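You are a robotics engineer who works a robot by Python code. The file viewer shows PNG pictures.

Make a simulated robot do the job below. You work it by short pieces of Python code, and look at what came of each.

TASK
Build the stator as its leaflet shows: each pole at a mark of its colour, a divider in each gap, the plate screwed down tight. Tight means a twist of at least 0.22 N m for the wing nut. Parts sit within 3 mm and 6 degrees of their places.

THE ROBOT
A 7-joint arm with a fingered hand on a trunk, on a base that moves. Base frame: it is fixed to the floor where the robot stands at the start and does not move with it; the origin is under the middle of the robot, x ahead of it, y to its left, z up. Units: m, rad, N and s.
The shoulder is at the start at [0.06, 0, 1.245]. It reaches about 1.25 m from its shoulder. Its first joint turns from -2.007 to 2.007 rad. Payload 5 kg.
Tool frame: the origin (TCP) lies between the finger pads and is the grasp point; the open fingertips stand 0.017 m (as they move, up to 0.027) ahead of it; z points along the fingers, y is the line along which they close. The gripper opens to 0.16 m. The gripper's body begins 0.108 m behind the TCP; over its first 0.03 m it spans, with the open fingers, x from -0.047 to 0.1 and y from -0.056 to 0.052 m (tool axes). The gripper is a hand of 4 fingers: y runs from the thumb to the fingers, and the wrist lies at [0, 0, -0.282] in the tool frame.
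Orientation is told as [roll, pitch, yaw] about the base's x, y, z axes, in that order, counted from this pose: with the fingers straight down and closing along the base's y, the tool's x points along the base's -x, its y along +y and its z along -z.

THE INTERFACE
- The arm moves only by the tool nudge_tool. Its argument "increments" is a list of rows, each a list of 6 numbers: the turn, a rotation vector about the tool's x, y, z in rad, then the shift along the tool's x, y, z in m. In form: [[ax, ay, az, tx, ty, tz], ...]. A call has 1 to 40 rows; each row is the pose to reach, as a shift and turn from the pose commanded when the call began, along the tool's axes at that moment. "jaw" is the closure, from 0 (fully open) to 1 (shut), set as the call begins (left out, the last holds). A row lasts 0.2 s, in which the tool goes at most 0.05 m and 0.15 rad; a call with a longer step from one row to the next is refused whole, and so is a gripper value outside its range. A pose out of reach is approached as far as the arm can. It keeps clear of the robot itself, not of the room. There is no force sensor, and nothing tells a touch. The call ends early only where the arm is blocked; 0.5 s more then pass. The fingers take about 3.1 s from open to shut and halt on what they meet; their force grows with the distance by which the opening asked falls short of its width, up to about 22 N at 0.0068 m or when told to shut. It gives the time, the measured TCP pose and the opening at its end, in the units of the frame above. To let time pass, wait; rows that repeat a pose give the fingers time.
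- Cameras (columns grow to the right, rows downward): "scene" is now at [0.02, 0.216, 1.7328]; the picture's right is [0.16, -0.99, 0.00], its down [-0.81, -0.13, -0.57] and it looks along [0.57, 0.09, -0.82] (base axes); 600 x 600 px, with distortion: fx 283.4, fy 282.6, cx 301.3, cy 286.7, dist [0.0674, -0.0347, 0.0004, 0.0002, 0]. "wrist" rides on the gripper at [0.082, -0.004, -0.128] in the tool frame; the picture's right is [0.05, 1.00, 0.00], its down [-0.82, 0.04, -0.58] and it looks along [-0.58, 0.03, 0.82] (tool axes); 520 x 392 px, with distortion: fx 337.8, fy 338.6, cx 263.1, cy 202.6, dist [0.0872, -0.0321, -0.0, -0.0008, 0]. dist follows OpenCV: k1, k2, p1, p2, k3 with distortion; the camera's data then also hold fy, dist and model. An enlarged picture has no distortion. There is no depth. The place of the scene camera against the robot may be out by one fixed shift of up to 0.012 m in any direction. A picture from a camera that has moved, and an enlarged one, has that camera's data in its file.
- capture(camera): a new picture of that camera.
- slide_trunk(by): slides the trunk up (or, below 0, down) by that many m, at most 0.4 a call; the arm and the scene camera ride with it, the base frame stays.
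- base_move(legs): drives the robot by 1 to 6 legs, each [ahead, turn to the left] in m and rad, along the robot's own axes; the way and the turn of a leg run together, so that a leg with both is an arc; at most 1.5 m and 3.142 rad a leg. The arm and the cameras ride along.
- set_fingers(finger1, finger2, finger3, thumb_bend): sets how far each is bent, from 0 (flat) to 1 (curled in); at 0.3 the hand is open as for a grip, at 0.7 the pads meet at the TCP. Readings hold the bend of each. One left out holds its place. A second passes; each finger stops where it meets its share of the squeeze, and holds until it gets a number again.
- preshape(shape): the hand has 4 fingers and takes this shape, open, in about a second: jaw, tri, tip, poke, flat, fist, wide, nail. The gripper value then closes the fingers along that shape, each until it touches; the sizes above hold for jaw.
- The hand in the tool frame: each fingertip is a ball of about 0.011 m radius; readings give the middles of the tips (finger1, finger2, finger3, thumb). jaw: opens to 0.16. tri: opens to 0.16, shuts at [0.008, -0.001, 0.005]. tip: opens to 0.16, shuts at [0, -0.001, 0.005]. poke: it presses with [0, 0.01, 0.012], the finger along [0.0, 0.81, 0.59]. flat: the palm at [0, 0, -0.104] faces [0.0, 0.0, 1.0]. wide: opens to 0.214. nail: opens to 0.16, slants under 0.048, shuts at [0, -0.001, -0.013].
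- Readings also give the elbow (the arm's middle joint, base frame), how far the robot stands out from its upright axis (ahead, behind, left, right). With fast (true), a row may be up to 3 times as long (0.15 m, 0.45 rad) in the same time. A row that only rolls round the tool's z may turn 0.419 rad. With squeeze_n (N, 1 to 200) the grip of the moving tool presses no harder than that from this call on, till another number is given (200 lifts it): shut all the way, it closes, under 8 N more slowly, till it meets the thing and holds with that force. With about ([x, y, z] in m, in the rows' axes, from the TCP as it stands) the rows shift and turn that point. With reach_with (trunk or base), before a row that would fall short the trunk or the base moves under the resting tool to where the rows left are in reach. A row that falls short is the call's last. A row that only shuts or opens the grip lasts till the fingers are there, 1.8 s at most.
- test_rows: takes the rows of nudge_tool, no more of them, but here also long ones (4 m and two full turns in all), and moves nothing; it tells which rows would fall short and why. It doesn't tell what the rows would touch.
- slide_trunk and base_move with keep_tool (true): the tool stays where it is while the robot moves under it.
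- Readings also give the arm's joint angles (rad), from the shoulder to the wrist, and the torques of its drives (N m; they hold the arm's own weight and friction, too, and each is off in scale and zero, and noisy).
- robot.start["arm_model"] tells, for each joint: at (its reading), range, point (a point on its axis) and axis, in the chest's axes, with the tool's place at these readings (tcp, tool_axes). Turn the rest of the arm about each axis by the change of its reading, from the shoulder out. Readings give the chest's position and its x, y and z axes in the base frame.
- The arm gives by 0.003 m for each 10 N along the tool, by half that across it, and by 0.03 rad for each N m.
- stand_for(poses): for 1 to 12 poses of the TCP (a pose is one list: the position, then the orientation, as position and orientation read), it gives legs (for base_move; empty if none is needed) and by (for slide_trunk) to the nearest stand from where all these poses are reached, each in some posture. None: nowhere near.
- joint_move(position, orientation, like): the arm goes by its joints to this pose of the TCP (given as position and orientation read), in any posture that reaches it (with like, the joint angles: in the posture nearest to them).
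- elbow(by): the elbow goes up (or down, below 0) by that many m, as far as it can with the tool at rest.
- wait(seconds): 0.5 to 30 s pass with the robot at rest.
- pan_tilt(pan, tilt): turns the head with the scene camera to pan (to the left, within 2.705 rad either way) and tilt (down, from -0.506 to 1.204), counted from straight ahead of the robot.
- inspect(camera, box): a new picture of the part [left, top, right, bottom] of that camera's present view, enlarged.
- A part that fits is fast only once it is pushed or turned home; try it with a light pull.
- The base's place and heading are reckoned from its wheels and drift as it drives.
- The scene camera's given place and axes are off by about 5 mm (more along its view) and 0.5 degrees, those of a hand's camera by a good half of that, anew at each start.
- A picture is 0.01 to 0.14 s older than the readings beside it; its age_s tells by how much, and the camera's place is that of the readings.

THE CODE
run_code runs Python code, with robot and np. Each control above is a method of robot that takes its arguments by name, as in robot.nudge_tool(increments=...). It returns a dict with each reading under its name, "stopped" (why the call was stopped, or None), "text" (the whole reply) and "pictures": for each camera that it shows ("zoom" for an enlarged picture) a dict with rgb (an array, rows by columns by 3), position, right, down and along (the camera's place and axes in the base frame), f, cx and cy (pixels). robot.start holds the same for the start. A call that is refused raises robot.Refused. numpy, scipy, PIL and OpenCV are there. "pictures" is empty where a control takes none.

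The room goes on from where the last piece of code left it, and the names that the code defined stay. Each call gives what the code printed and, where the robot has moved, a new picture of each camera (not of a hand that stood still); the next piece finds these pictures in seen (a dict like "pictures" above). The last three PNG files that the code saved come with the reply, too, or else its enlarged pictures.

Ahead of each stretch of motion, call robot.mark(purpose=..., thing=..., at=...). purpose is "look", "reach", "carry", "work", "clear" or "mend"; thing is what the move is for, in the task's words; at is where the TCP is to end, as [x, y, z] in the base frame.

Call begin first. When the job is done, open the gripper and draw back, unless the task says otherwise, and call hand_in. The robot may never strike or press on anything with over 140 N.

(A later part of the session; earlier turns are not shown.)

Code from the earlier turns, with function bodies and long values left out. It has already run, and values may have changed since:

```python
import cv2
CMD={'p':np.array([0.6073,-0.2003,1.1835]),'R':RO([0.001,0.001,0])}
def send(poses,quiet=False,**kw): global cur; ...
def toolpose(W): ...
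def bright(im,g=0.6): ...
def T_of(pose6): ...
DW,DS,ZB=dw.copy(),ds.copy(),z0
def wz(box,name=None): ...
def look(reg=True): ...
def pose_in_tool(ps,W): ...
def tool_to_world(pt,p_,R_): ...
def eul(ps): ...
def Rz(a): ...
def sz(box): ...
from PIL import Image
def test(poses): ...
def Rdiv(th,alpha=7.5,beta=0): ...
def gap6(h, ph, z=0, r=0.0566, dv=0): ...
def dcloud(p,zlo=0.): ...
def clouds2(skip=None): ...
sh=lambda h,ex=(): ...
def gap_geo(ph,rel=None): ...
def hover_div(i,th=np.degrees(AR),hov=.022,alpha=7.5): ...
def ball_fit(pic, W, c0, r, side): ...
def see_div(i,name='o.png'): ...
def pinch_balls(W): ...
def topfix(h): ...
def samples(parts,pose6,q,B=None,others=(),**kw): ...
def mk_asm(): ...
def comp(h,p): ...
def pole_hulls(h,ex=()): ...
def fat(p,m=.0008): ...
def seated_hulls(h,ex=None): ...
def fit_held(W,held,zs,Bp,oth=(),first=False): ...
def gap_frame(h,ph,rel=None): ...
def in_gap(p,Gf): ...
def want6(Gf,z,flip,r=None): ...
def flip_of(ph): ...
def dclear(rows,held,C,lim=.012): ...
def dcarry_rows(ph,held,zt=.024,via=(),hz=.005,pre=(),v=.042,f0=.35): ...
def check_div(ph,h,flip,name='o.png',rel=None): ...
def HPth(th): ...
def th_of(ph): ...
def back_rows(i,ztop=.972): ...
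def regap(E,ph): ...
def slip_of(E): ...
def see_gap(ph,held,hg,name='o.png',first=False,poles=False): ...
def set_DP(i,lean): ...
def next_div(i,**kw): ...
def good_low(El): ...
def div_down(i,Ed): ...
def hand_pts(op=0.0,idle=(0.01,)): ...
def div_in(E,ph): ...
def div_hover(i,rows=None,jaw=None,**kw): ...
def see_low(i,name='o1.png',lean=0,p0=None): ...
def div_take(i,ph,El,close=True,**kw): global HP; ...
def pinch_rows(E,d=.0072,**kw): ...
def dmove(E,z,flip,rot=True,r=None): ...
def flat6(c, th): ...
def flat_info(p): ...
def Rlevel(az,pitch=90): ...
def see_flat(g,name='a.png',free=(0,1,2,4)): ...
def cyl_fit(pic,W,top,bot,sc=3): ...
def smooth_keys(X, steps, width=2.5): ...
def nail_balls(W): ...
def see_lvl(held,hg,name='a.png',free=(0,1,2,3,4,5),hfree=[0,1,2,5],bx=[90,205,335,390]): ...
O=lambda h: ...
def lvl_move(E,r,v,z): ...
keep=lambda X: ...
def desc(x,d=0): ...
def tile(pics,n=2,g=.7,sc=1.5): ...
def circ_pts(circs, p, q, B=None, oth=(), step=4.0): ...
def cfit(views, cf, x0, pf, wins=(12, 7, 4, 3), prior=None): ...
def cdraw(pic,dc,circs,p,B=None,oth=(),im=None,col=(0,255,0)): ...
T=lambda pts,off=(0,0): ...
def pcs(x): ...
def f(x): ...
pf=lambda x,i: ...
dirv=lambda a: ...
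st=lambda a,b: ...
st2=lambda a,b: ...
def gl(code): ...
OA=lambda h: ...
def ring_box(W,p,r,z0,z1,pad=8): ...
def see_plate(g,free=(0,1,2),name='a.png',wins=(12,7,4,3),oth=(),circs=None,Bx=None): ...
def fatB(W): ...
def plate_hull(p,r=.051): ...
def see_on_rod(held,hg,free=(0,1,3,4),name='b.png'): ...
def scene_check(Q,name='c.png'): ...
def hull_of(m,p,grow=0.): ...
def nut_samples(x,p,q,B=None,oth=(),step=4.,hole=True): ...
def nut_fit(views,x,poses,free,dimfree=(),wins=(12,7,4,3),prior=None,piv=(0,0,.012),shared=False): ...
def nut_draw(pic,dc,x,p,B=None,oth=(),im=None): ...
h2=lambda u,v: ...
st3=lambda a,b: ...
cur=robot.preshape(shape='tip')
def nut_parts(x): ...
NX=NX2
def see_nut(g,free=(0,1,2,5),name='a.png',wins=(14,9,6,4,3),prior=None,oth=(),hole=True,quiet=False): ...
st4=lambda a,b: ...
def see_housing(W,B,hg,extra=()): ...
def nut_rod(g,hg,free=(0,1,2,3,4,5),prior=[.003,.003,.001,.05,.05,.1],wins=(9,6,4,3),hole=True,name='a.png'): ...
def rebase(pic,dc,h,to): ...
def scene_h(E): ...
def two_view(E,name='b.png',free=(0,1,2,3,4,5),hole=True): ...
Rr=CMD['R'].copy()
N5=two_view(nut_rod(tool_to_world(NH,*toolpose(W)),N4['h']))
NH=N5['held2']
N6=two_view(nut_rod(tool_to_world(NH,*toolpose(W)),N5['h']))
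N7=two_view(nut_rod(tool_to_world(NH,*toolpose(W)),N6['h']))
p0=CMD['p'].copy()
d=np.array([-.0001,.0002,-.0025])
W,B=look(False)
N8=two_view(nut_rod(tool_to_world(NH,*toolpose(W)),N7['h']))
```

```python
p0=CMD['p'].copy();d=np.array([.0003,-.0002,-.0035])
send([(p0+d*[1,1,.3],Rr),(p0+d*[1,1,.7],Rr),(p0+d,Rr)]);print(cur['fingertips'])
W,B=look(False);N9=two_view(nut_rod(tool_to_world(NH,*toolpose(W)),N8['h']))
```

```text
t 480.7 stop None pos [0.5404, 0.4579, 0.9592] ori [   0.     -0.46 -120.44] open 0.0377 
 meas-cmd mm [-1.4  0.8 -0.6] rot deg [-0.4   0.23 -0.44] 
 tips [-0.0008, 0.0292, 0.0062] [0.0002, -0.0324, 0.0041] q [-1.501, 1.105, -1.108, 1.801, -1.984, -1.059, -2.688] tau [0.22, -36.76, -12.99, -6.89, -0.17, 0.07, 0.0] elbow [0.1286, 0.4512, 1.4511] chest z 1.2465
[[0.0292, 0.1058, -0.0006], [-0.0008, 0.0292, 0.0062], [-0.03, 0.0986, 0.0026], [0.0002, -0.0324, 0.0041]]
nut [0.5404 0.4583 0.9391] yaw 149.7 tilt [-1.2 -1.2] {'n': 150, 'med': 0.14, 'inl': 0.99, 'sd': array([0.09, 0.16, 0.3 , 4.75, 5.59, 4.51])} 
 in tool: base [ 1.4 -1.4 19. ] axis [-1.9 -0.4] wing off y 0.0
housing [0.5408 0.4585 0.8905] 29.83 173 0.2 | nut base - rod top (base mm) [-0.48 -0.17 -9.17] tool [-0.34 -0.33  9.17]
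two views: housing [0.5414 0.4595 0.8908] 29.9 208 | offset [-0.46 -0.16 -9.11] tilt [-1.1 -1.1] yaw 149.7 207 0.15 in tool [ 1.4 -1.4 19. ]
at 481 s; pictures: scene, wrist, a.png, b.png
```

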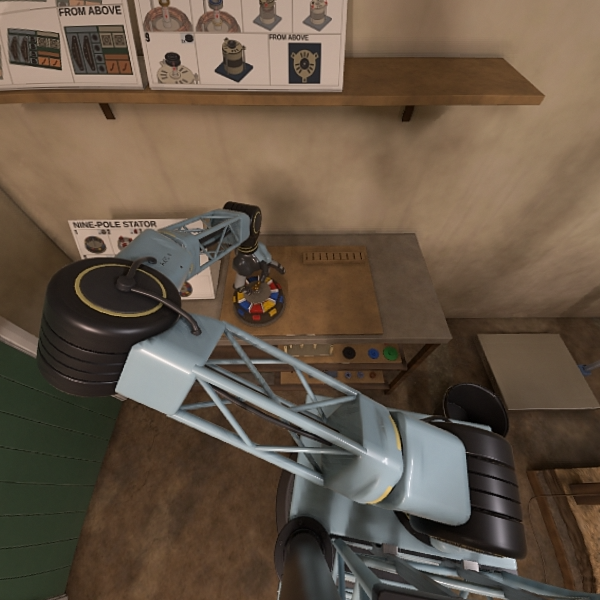

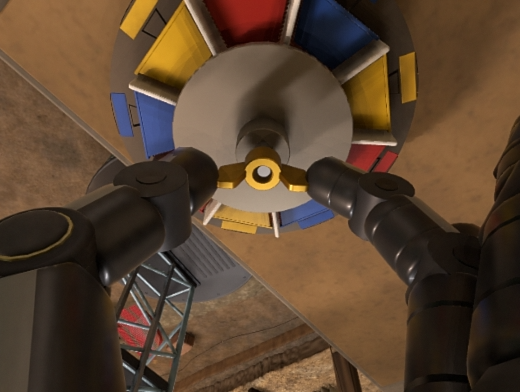

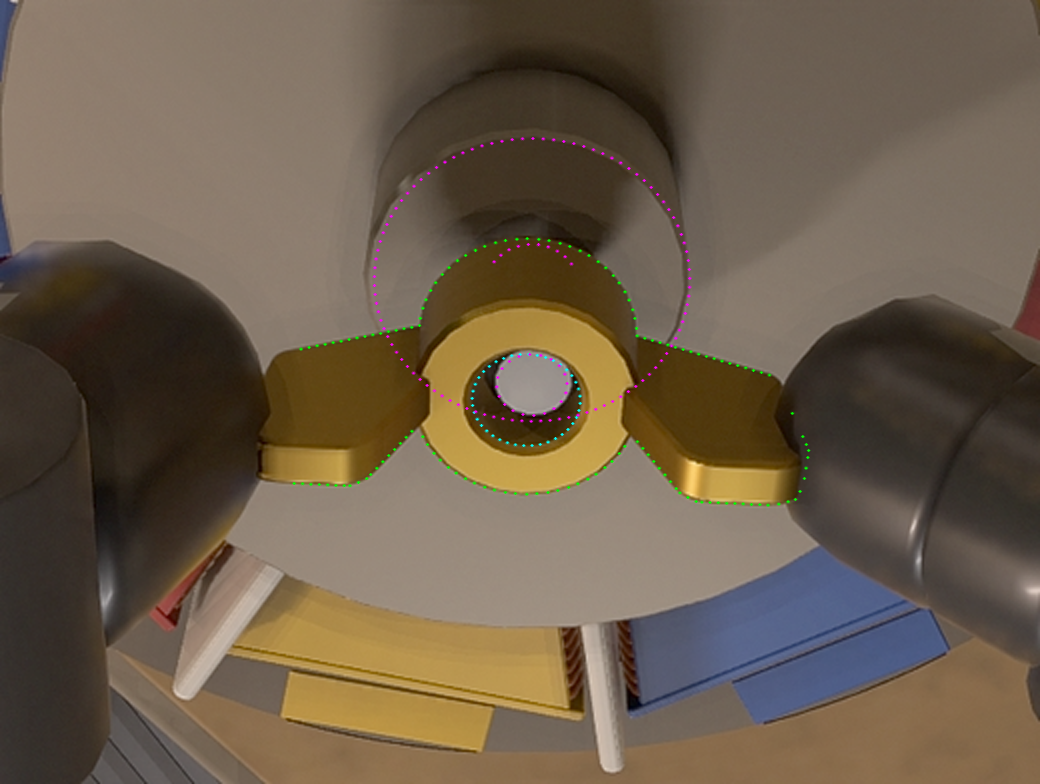

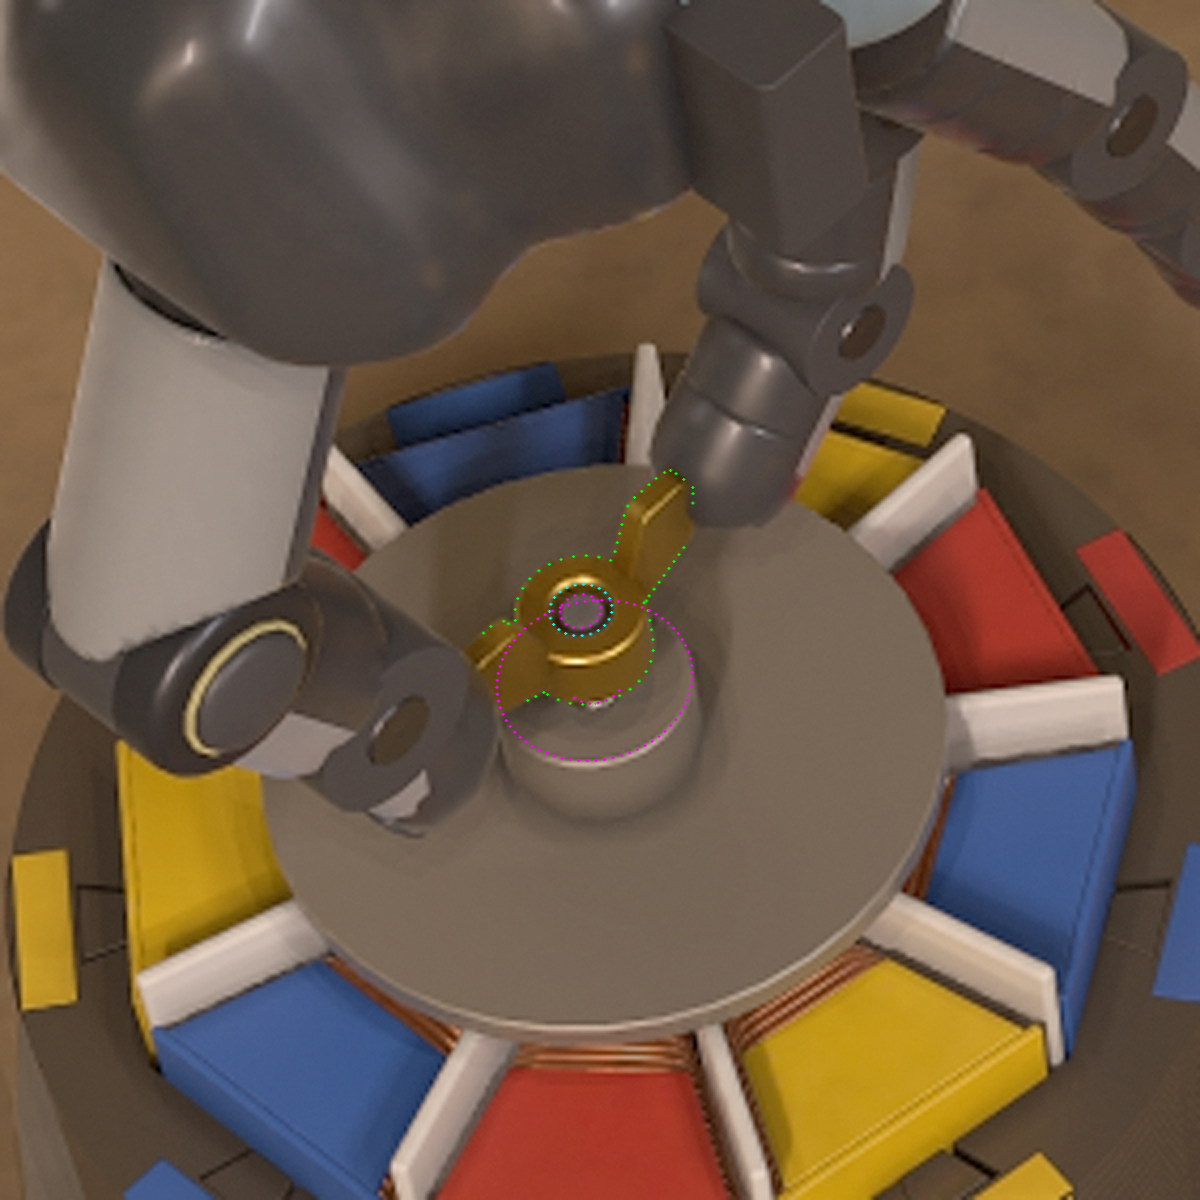

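```python
p0=CMD['p'].copy();d=np.array([.0005,.0004,-.003])
send([(p0+d*[1,1,.3],Rr),(p0+d*[1,1,.7],Rr),(p0+d,Rr)]);print(cur['fingertips'])
W,B=look(False);N10=two_view(nut_rod(tool_to_world(NH,*toolpose(W)),N9['h'],hole=False),hole=False)
```

```text
t 481.6 stop None pos [0.5406, 0.4575, 0.9571] ori [   0.     -0.29 -120.38] open 0.0377 
 meas-cmd mm [-1.7 -0.   0.3] rot deg [-0.25  0.14 -0.38] 
 tips [-0.0008, 0.0292, 0.0062] [0.0002, -0.0324, 0.0041] q [-1.499, 1.108, -1.103, 1.799, -1.983, -1.058, -2.69] tau [0.02, -36.37, -13.79, -4.97, -0.43, 0.17, 0.09] elbow [0.13, 0.4504, 1.4526] chest z 1.2466
[[0.0292, 0.1058, -0.0006], [-0.0008, 0.0292, 0.0062], [-0.03, 0.0986, 0.0026], [0.0002, -0.0324, 0.0041]]
nut [0.5392 0.4591 0.9377] yaw 149.8 tilt [-0.1 -0.3] {'n': 114, 'med': 0.12, 'inl': 1.0, 'sd': array([0.1 , 0.18, 0.32, 4.7 , 5.78, 4.56])} 
 in tool: base [ 1.1 -1.5 19. ] axis [-0.6  0. ] wing off y -0.0
housing [0.539  0.4592 0.892 ] 29.88 188 0.27 | nut base - rod top (base mm) [  0.13  -0.05 -12.02] tool [ 0.1   0.14 12.02]
two views: housing [0.5415 0.4595 0.8911] 29.9 206 | offset [  0.14  -0.04 -11.97] tilt [-0.2 -0.1] yaw 149.9 160 0.11 in tool [ 1.1 -1.5 18.9]
at 482 s; pictures: scene, wrist, a.png, b.png
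```

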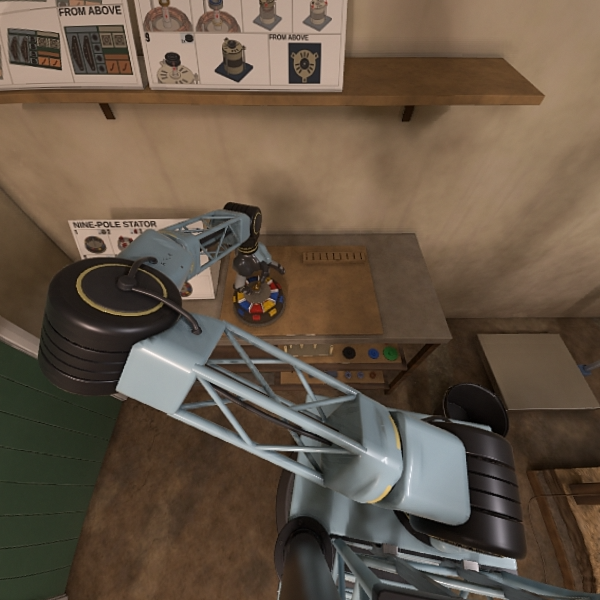

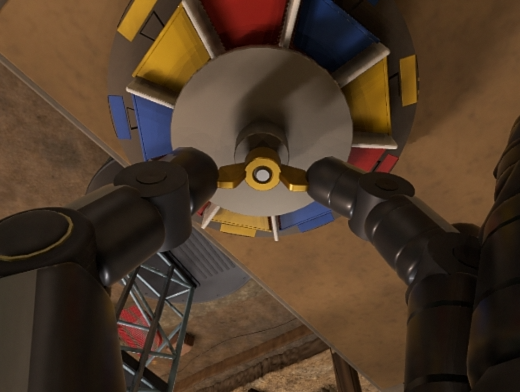

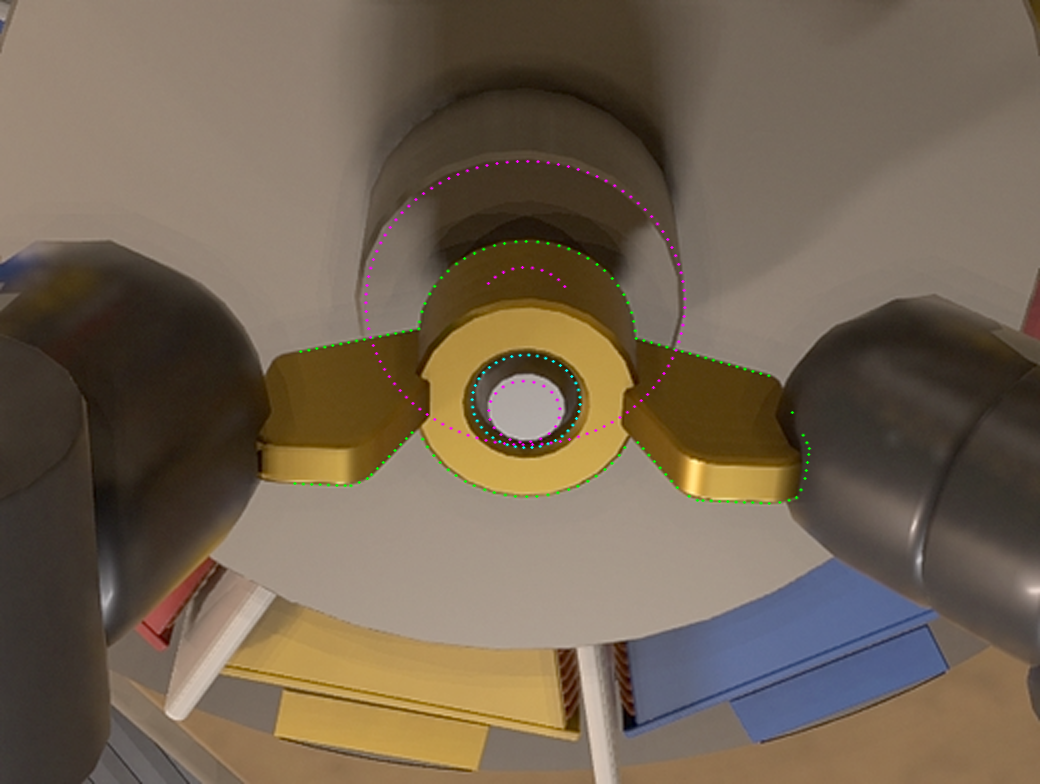

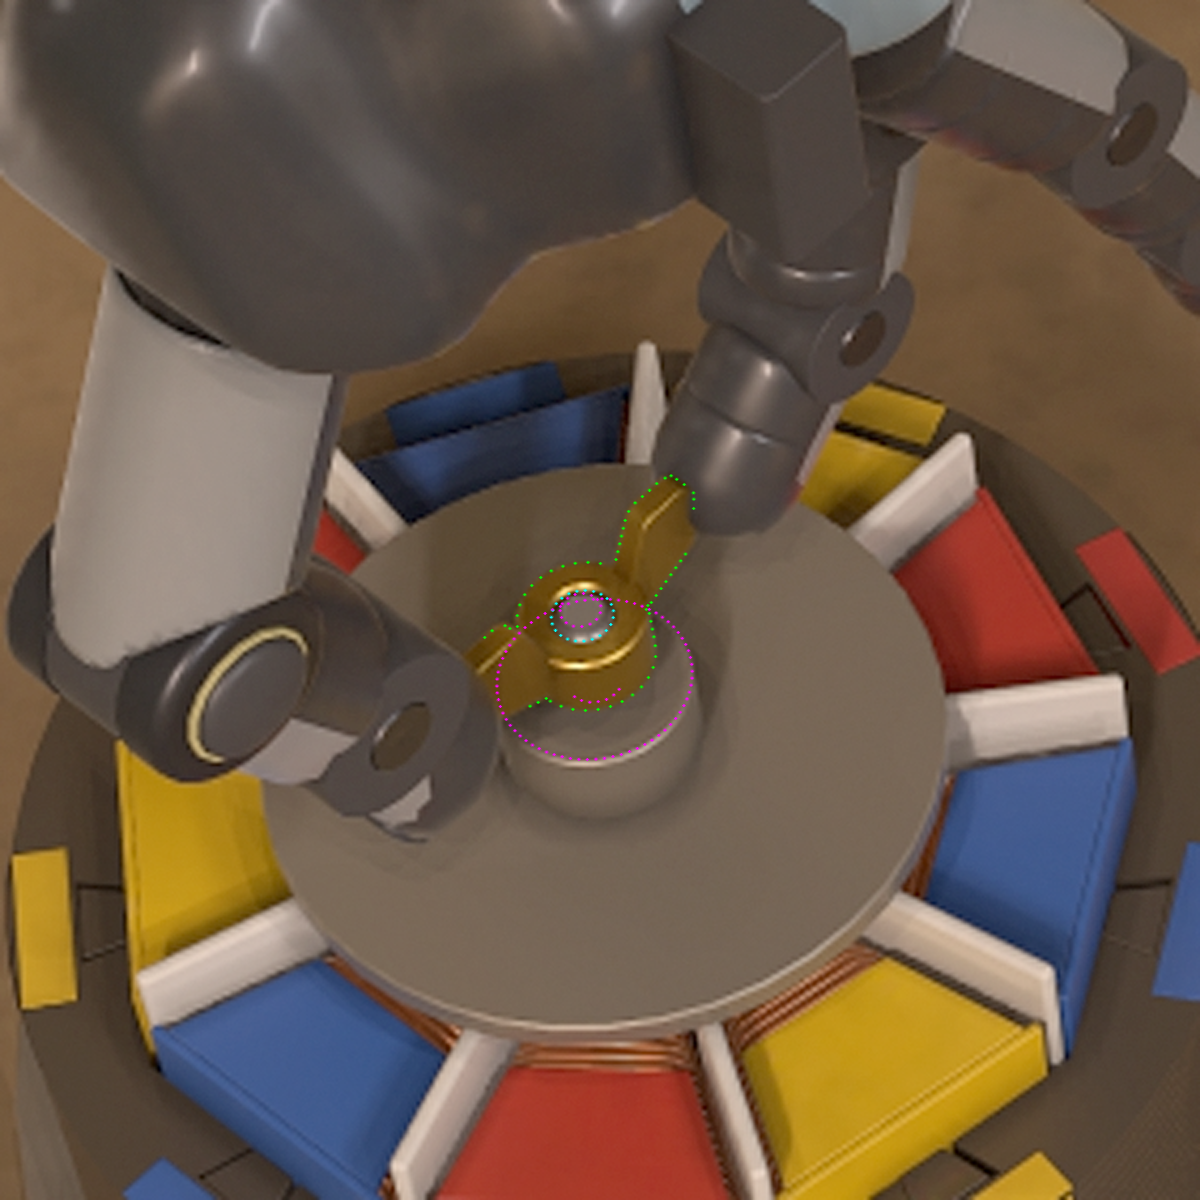

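```python
p0=CMD['p'].copy();d=np.array([0,0,-.002])
send([(p0+d*.5,Rr),(p0+d,Rr)]);print(cur['fingertips'])
W,B=look(False);N11=two_view(nut_rod(tool_to_world(NH,*toolpose(W)),N10['h'],hole=False),hole=False)
```

```text
t 482.3 stop None pos [0.5405, 0.4578, 0.9564] ori [   0.     -0.29 -120.38] open 0.0373 
 meas-cmd mm [-1.8  0.3  1.6] rot deg [-0.25  0.14 -0.38] 
 tips [-0.0008, 0.0292, 0.0062] [0.0002, -0.0324, 0.0041] q [-1.497, 1.11, -1.101, 1.798, -1.981, -1.056, -2.688] tau [-0.05, -35.51, -12.62, -5.5, -0.23, 0.13, 0.03] elbow [0.1313, 0.4512, 1.4513] chest z 1.2466
[[0.0292, 0.1058, -0.0006], [-0.0008, 0.0292, 0.0062], [-0.03, 0.0986, 0.0026], [0.0002, -0.0324, 0.0041]]
nut [0.5407 0.459  0.9374] yaw 149.8 tilt [-0.4 -0.2] {'n': 129, 'med': 0.14, 'inl': 0.98, 'sd': array([0.09, 0.18, 0.32, 4.94, 5.63, 4.46])} 
 in tool: base [ 0.8 -1.6 18.4] axis [-0.7 -0.2] wing off y 0.1
housing [0.5407 0.4592 0.8919] 29.79 167 0.26 | nut base - rod top (base mm) [ -0.05  -0.14 -12.25] tool [-0.08  0.01 12.25]
two views: housing [0.5414 0.4595 0.8911] 29.9 213 | offset [  0.03   0.01 -11.89] tilt [-0.2 -0.1] yaw 149.7 163 0.14 in tool [ 1.  -1.6 18. ]
at 482 s; pictures: scene, wrist, a.png, b.png
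```

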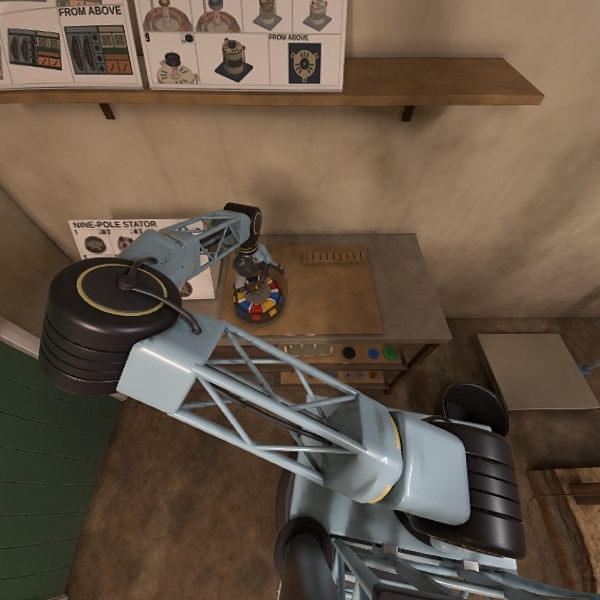

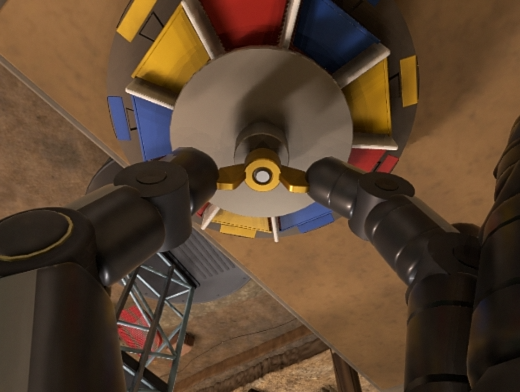

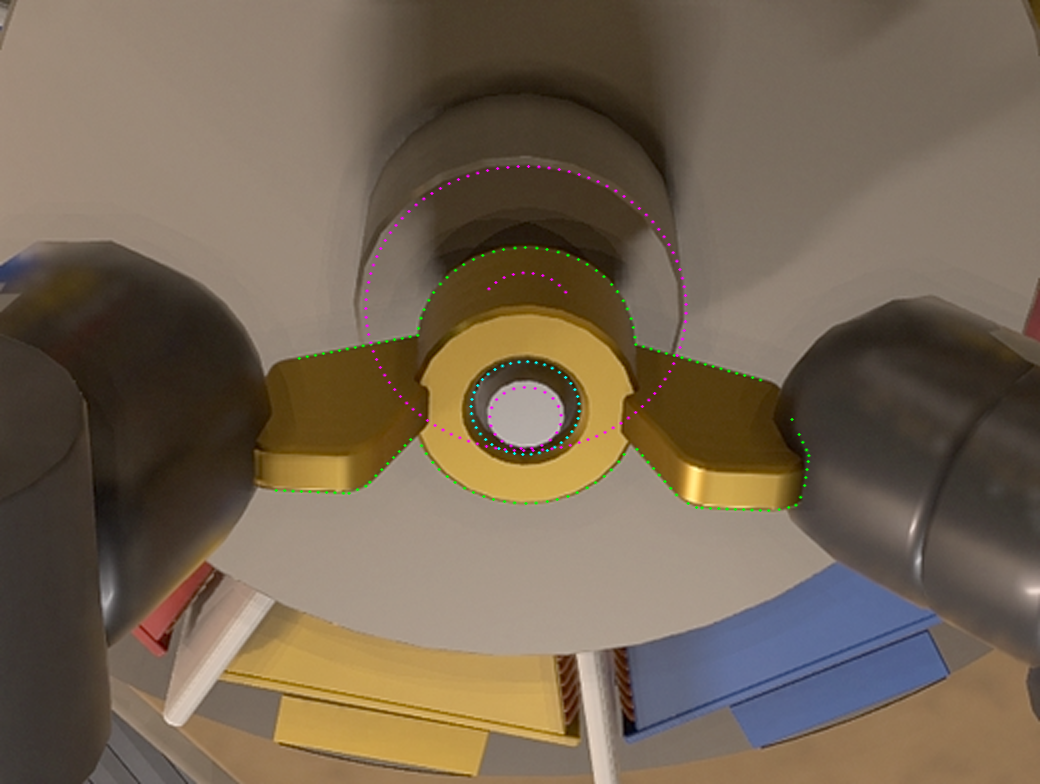

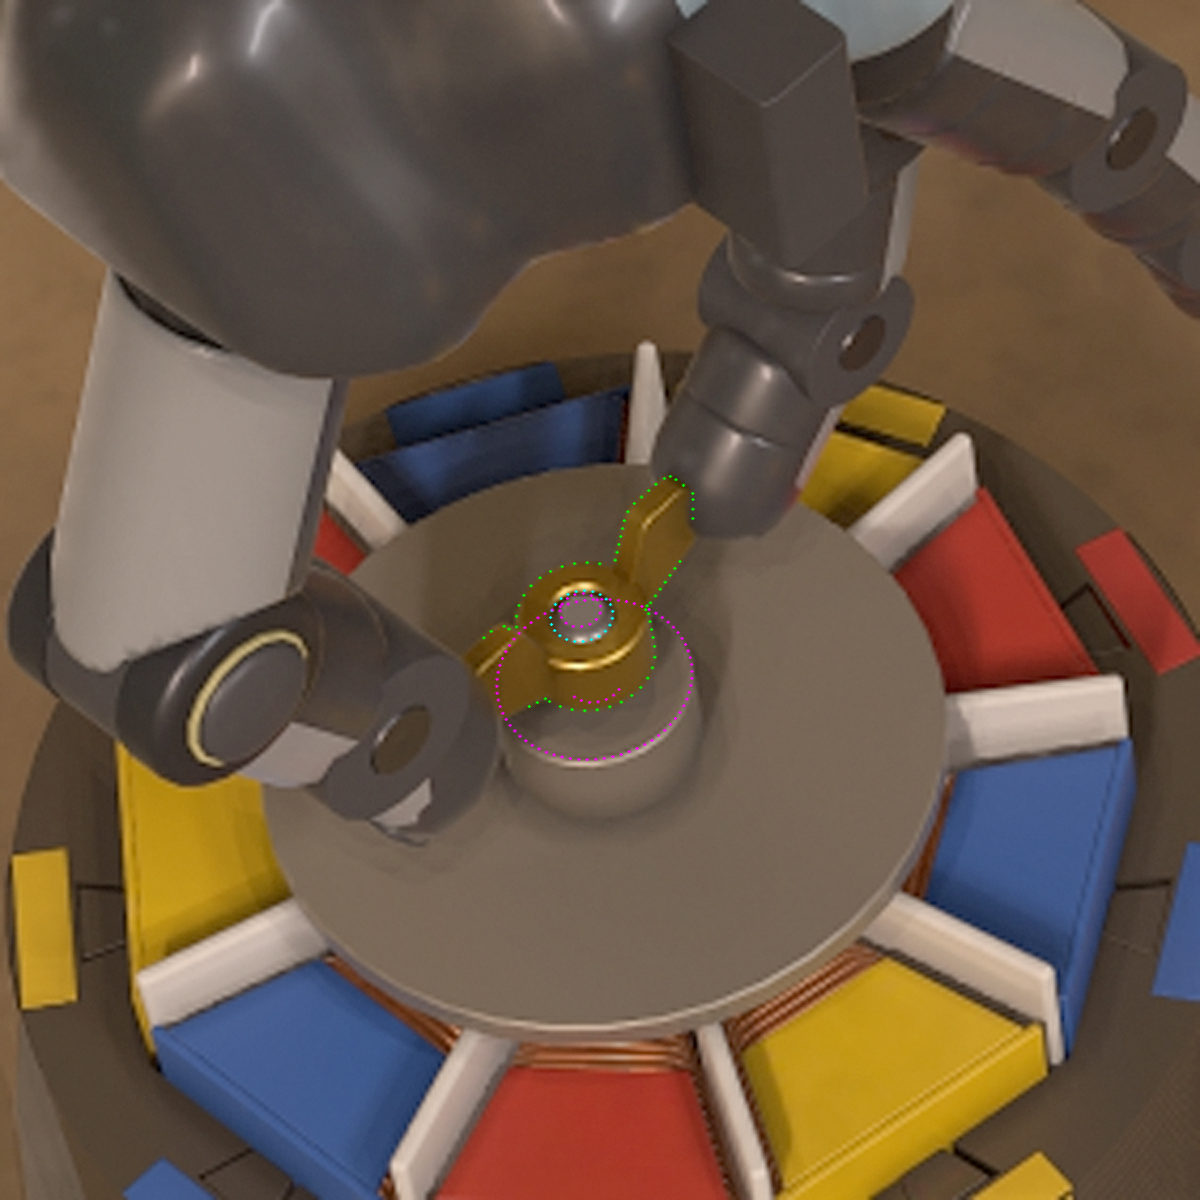

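```python
def nut_state(yaw,dz,hg,name='a.png',ywin=0):
    W,B=look(False);h,i1=see_housing(W,B,hg);g=np.r_[h[:3]+[0,0,.0578+dz],0,0,np.radians(yaw)]
    zr=wz(ring_box(W,h,.008,.0578,.0578,pad=14));zn=wz(ring_box(W,g,.024,0,.022,pad=10));zn['hole']=False;Bn=B.copy();Bn[:,3]+=.001
    x,i2=cfit([(zr,DW,Bn,())],lambda x,i:[(x[2],.0578,'all')],np.array([0,0,.00295]),lambda x,i:np.r_[h[:2]+x[:2],h[2:]],wins=(9,6,4,3),prior=[.002,.002,.0001])
    g[:2]+=x[:2];(p,),_,i3=nut_fit([(zn,DW,Bn,())],NX,[g],(2,5),wins=(16,10,6,4,3));Rw=T_of(p)[0];yw=np.degrees(np.arctan2(Rw[1,0],Rw[0,0]));yw=yaw+(yw-yaw+90)%180-90
    hd=pose_in_tool(p,W);R,t=T_of(hd);th=np.degrees(np.arctan2(toolpose(W)[1][1,0],toolpose(W)[1][0,0]))
    print('nut under rod top %.2f mm, yaw %.1f, hand %.1f, wing off y %.1f, in tool'%((p[2]-h[2]-.0578)*1000,yw,th,np.degrees(np.arctan(R[0,0]/R[1,0]))),np.round(t*1000,1),'| housing',np.round(h[:3],4),round(eul(h)[2],2),i1['n'],'| rod',np.round(x*1000,2),i2['med'],'nut',i3['n'],i3['med'],i3['inl'])
    im=nut_draw(zn,DW,NX,p,Bn);cdraw(zn,DW,[(x[2],.0578,'all'),(.0136,.041,'all')],np.r_[g[:2],h[2:]],im=im,col=(255,0,255));Image.fromarray(im).save(name)
    return dict(W=W,B=B,h=h,p=p,z=zn,yaw=yw,dz=p[2]-h[2]-.0578,held=hd)
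def roll(deg,step=.3,dz=0,**kw):
    # clockwise from above for deg>0; eased at both ends
    n=int(np.ceil(abs(np.radians(deg))/step+1));s=[np.clip(np.linspace(i-1,i+.0,9)/(n-1)-0,0,1).mean() for i in np.arange(1,n+1)-0.0]
    s=np.array([np.clip((np.linspace(i-1,i,9))/(n-1),0,1).mean() for i in range(1,n+1)]);p,R=CMD['p'].copy(),CMD['R'].copy()
    return send([(p+[0,0,dz*a],R@Rz(np.radians(deg)*a)) for a in s],**kw)
S0=nut_state(149.8,-.012,N11['h'],name='b.png')
robot.mark(purpose='work',thing='wing nut',at=[float(v) for v in CMD['p']])
roll(170);print(cur['fingertips']);S1=nut_state(149.8-170,-.0126,S0['h'])
```

```text
nut under rod top -11.39 mm, yaw 149.6, hand 59.7, wing off y -0.1, in tool [ 1.3 -1.5 17.5] | housing [0.5407 0.4592 0.8919] 29.79 182 | rod [0.19 0.26 3.02] 0.13 nut 107 0.33 1.0
t 485.0 stop None pos [0.5409, 0.4568, 0.9554] ori [ 0.23  0.17 69.56] open 0.0377 
 meas-cmd mm [-1.4 -0.7  0.6] rot deg [-0.08  0.27 -0.44] 
 tips [0.0003, 0.029, 0.0062] [-0.0003, -0.0311, 0.0045] q [-1.585, 1.33, -1.342, 1.801, -1.763, -1.304, 0.195] tau [0.67, -38.08, -17.06, -3.91, 0.18, 0.72, 0.14] elbow [0.097, 0.4864, 1.3555] chest z 1.2441
[[0.0292, 0.1058, -0.0006], [0.0003, 0.029, 0.0062], [-0.03, 0.0986, 0.0026], [-0.0003, -0.0311, 0.0045]]
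nut under rod top -12.18 mm, yaw -19.4, hand -110.5, wing off y 1.1, in tool [ 1.4 -0.5 17.6] | housing [0.5418 0.4547 0.8915] 29.44 335 | rod [-0.22 -0.11  3.  ] 0.11 nut 95 0.55 0.95
at 485 s; pictures: scene, wrist, b.png, a.png
```

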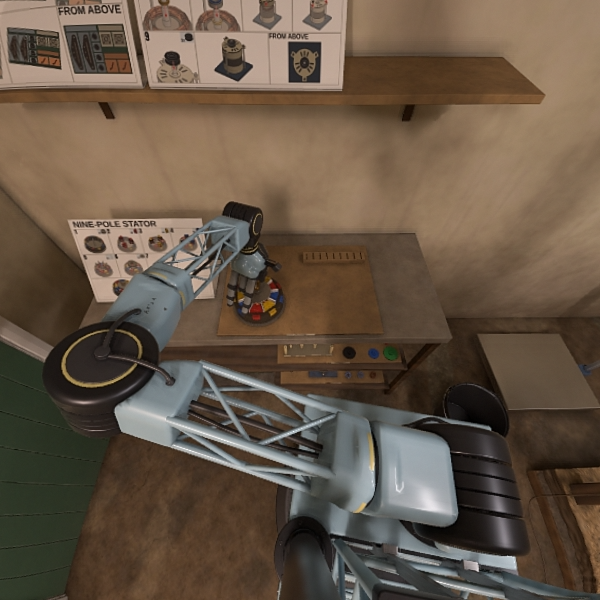

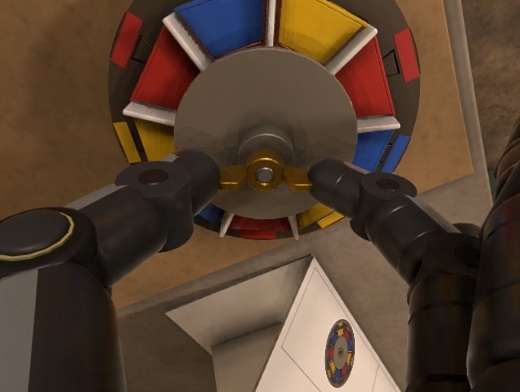

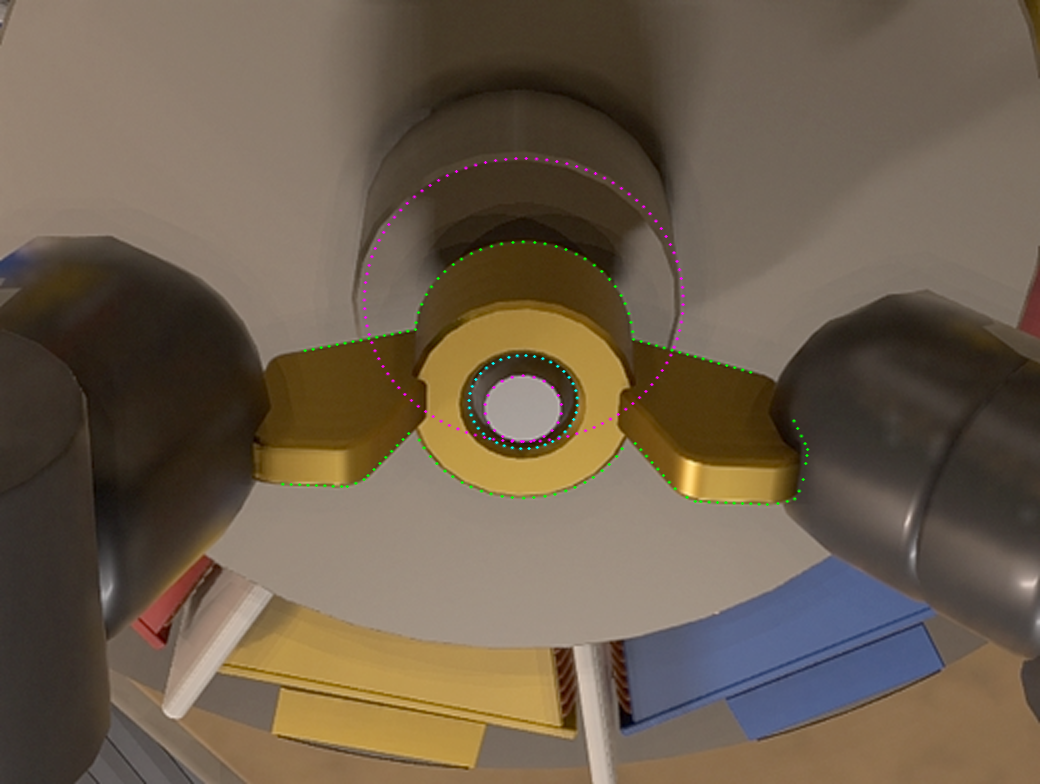

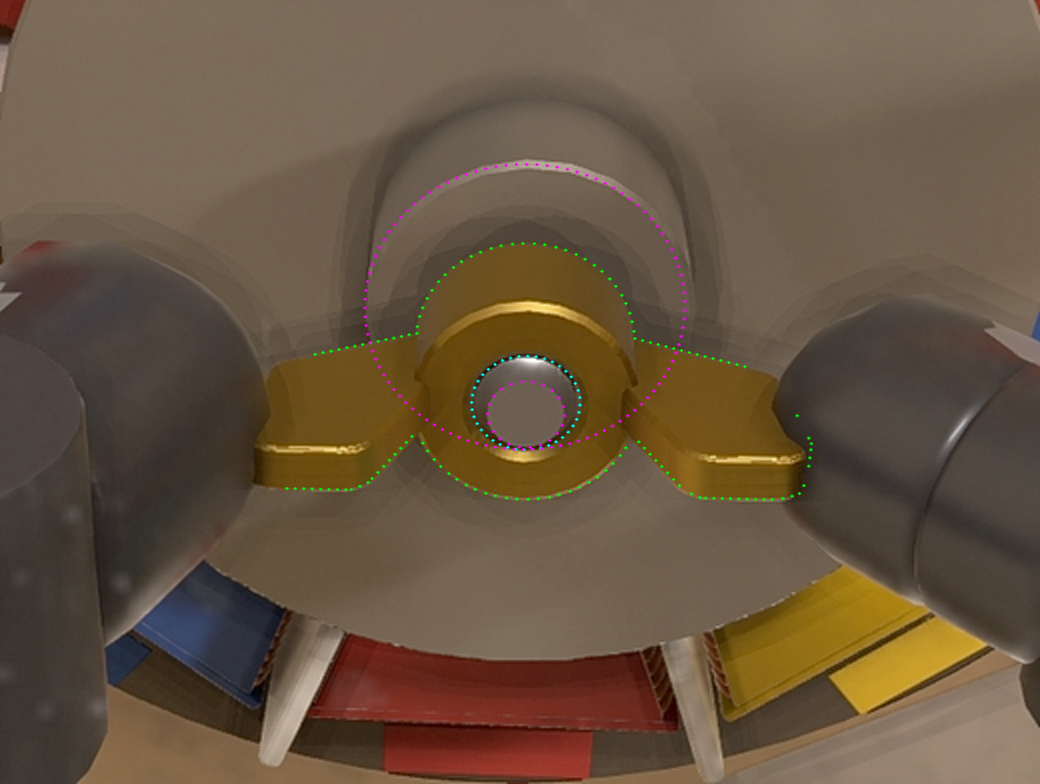

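```python
print([l for l in cur['text'].split('\n') if 'allow' in l])
p0=CMD['p'].copy();R_c=CMD['R'].copy();print(test([(p0,R_c@Rz(np.radians(a))) for a in range(20,161,20)]))
roll(155,dz=-.0003,fast=True);print(cur['fingertips'],[l for l in cur['text'].split('\n') if 'allow' in l]);S2=nut_state(S1['yaw']-155,S1['dz']-.0006,S1['h'])
```

```text
["joints allow a turn about the tool's z of: [2.793, -3.84]"]
every row is in reach
t 487.5 stop None pos [0.5413, 0.4573, 0.9549] ori [ -0.17  -0.06 -85.03] open 0.0373 
 meas-cmd mm [-1.  -0.2  0.4] rot deg [-0.07  0.17 -0.03] 
 tips [-0.0006, 0.0284, 0.0055] [0.0, -0.0325, 0.0037] q [-1.606, 1.443, -1.443, 1.803, -1.667, -1.419, 2.875] tau [1.48, -37.57, -17.55, -0.25, -0.41, 0.58, 0.06] elbow [0.0865, 0.4963, 1.3022] chest z 1.2468
[[0.0292, 0.1058, -0.0006], [-0.0006, 0.0284, 0.0055], [-0.03, 0.0986, 0.0026], [0.0, -0.0325, 0.0037]] ["joints allow a turn about the tool's z of: [0.0, -6.283]"]
nut under rod top -12.53 mm, yaw -173.9, hand 94.8, wing off y 1.3, in tool [ 1.8 -2.  17.4] | housing [0.5386 0.4591 0.8916] 29.21 275 | rod [-0.03  0.2   3.01] 0.16 nut 113 0.38 1.0
at 488 s; pictures: scene, wrist, a.png
```

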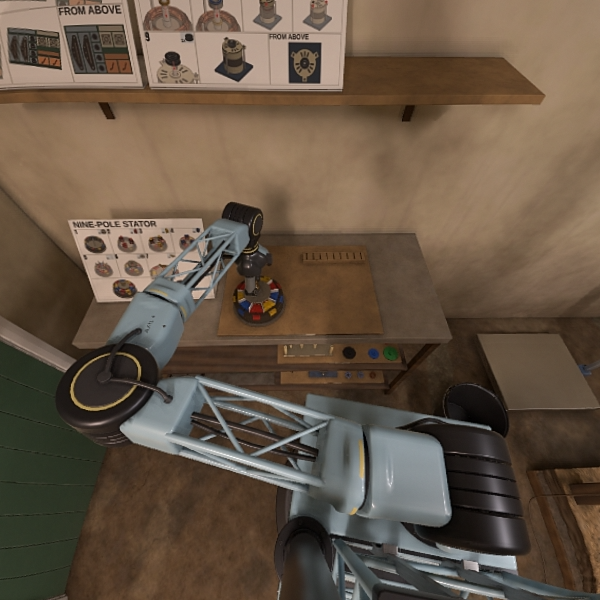

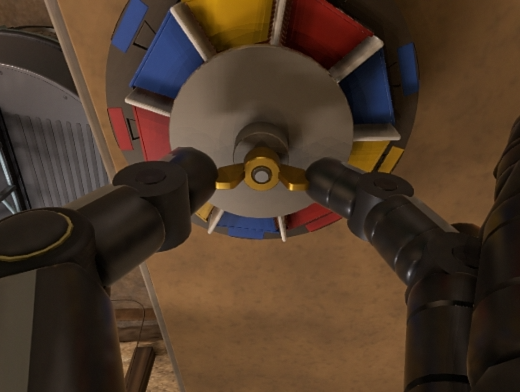

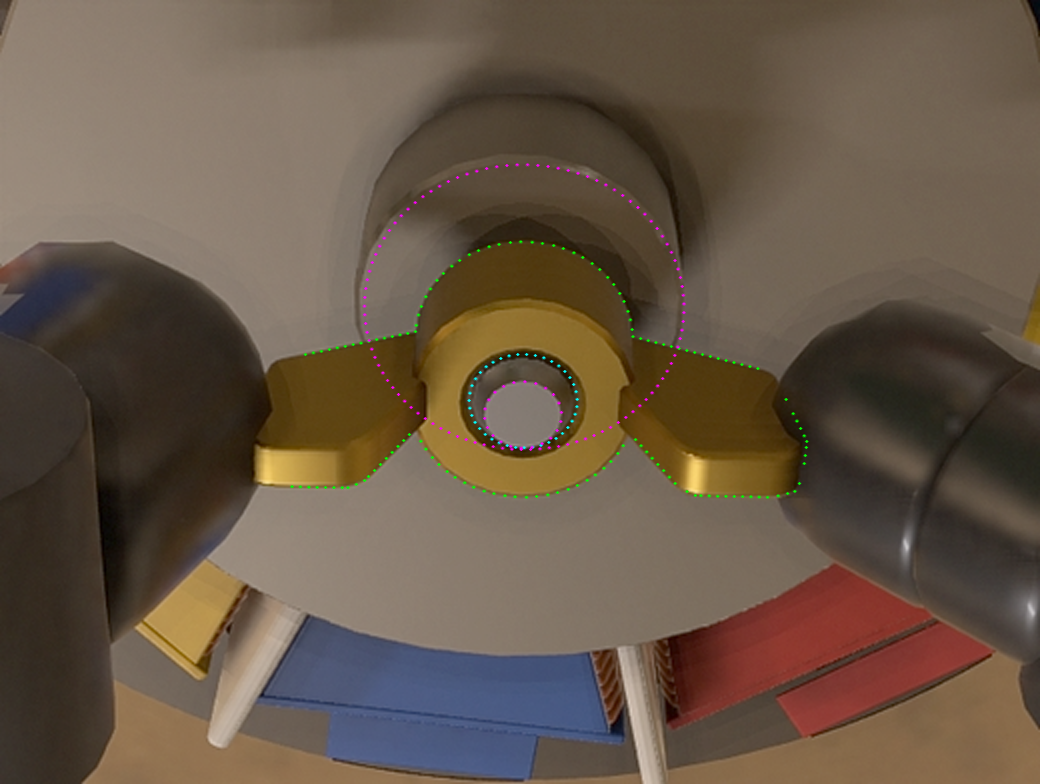

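```python
h,i1=scene_h(S2);print(np.round(h[:3],4),eul(h),i1,'before',np.round(N11['hS'][:3],4),eul(N11['hS']))
zS=sz([228,262,292,326]);Image.fromarray(cv2.resize(bright(zS['rgb'],.7),None,fx=1.8,fy=1.8,interpolation=cv2.INTER_CUBIC)).save('b.png')
print(robot.start['arm_model'])
```

```text
[0.5417 0.4594 0.8907] [ 0.    0.   29.89] {'n': 208, 'med': 0.12, 'inl': 1.0, 'sd': array([0.23, 0.11, 0.4 , 0.93])} before [0.5414 0.4595 0.8911] [ 0.   0.  29.9]
{'at': [0.64787, 0.31468, 0.35395, 1.92004, -0.13334, 0.92939, -1.80083], 'range': [[-1.95477, 1.95477], [-0.31416, 2.70526], [-2.56563, 2.56563], [0.03491, 2.56563], [-2.86234, 2.86234], [-2.00713, 2.00713], [-3.00197, 3.00197]], 'point': [[0.0599, 0.0, -0.0999], [0.0599, 0.0, 0.0001], [0.0969, -0.028, 0.1425], [0.2229, -0.1045, 0.4622], [0.3616, -0.1428, 0.4083], [0.6061, -0.1999, 0.2209], [0.6061, -0.1998, 0.1509]], 'axis': [[0.0001, 0.0, -1.0], [0.6035, 0.7974, 0.0], [0.2467, -0.1868, 0.9509], [0.3032, 0.9469, 0.1073], [0.7804, -0.1821, -0.5982], [0.2278, 0.9737, 0.0008], [0.0004, 0.0008, -1.0]], 'slides': [False, False, False, False, False, False, False], 'tcp': [0.6062, -0.1997, -0.0608], 'tool_axes': [[-1.0, -0.0001, -0.0004], [-0.0001, 1.0, 0.0008], [0.0004, 0.0008, -1.0]]}
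at 488 s; pictures: b.png
```

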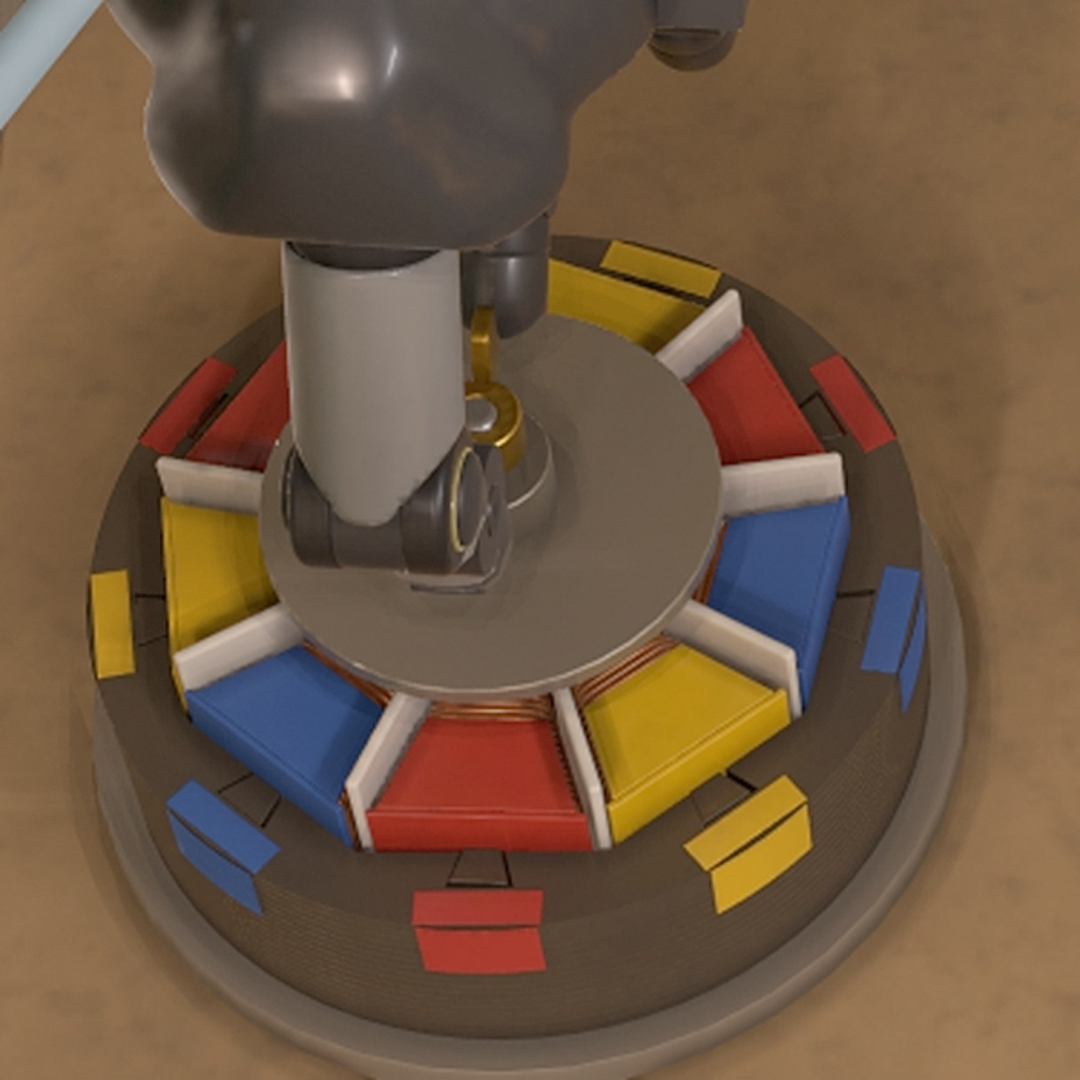

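```python
def roll_rows(deg,step=.3,d=(0,0,0)):
    n=int(np.ceil(abs(np.radians(deg))/step+1));s=np.array([np.clip((np.linspace(i-1,i,9))/(n-1),0,1).mean() for i in range(1,n+1)]);p,R=CMD['p'].copy(),CMD['R'].copy()
    return [(p+np.array(d)*a,R@Rz(np.radians(deg)*a)) for a in s]
allow=lambda:[l for l in cur['text'].split('\n') if 'allow' in l]
rows=roll_rows(-358.8,.41);tt=test(rows);print(len(rows),tt);assert 'every row' in tt
robot.mark(purpose='reach',thing='wing nut',at=[float(v) for v in CMD['p']])
send([(CMD['p'].copy(),CMD['R'].copy())]+rows,jaw=.65);print(cur['fingertips'],allow());S3=nut_state(S2['yaw'],S2['dz'],S2['h'])
```

```text
17 every row is in reach
t 494.4 stop None pos [0.5408, 0.4582, 0.9556] ori [  0.06   0.11 -86.23] open 0.0549 
 meas-cmd mm [-1.5  0.7  1.1] rot deg [ 0.12 -0.05 -0.03] 
 tips [-0.0006, 0.0382, 0.007] [0.0001, -0.0408, 0.0038] q [-1.234, 0.841, -0.648, 1.805, -2.417, -0.749, -3.016] tau [0.14, -37.57, -8.03, -10.21, 0.02, 0.08, 0.15] elbow [0.2139, 0.3672, 1.5499] chest z 1.2467
[[0.0302, 0.1244, -0.0144], [-0.0006, 0.0382, 0.007], [-0.0304, 0.1223, -0.0128], [0.0001, -0.0408, 0.0038]] ["joints allow a turn about the tool's z of: [6.283, -0.349]"]
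nut under rod top -12.55 mm, yaw -173.8, hand 93.8, wing off y 2.4, in tool [ 0.2 -1.2 17.1] | housing [0.5396 0.4571 0.892 ] 29.65 193 | rod [0.11 0.3  3.01] 0.14 nut 150 0.36 1.0
at 494 s; pictures: scene, wrist, a.png
```

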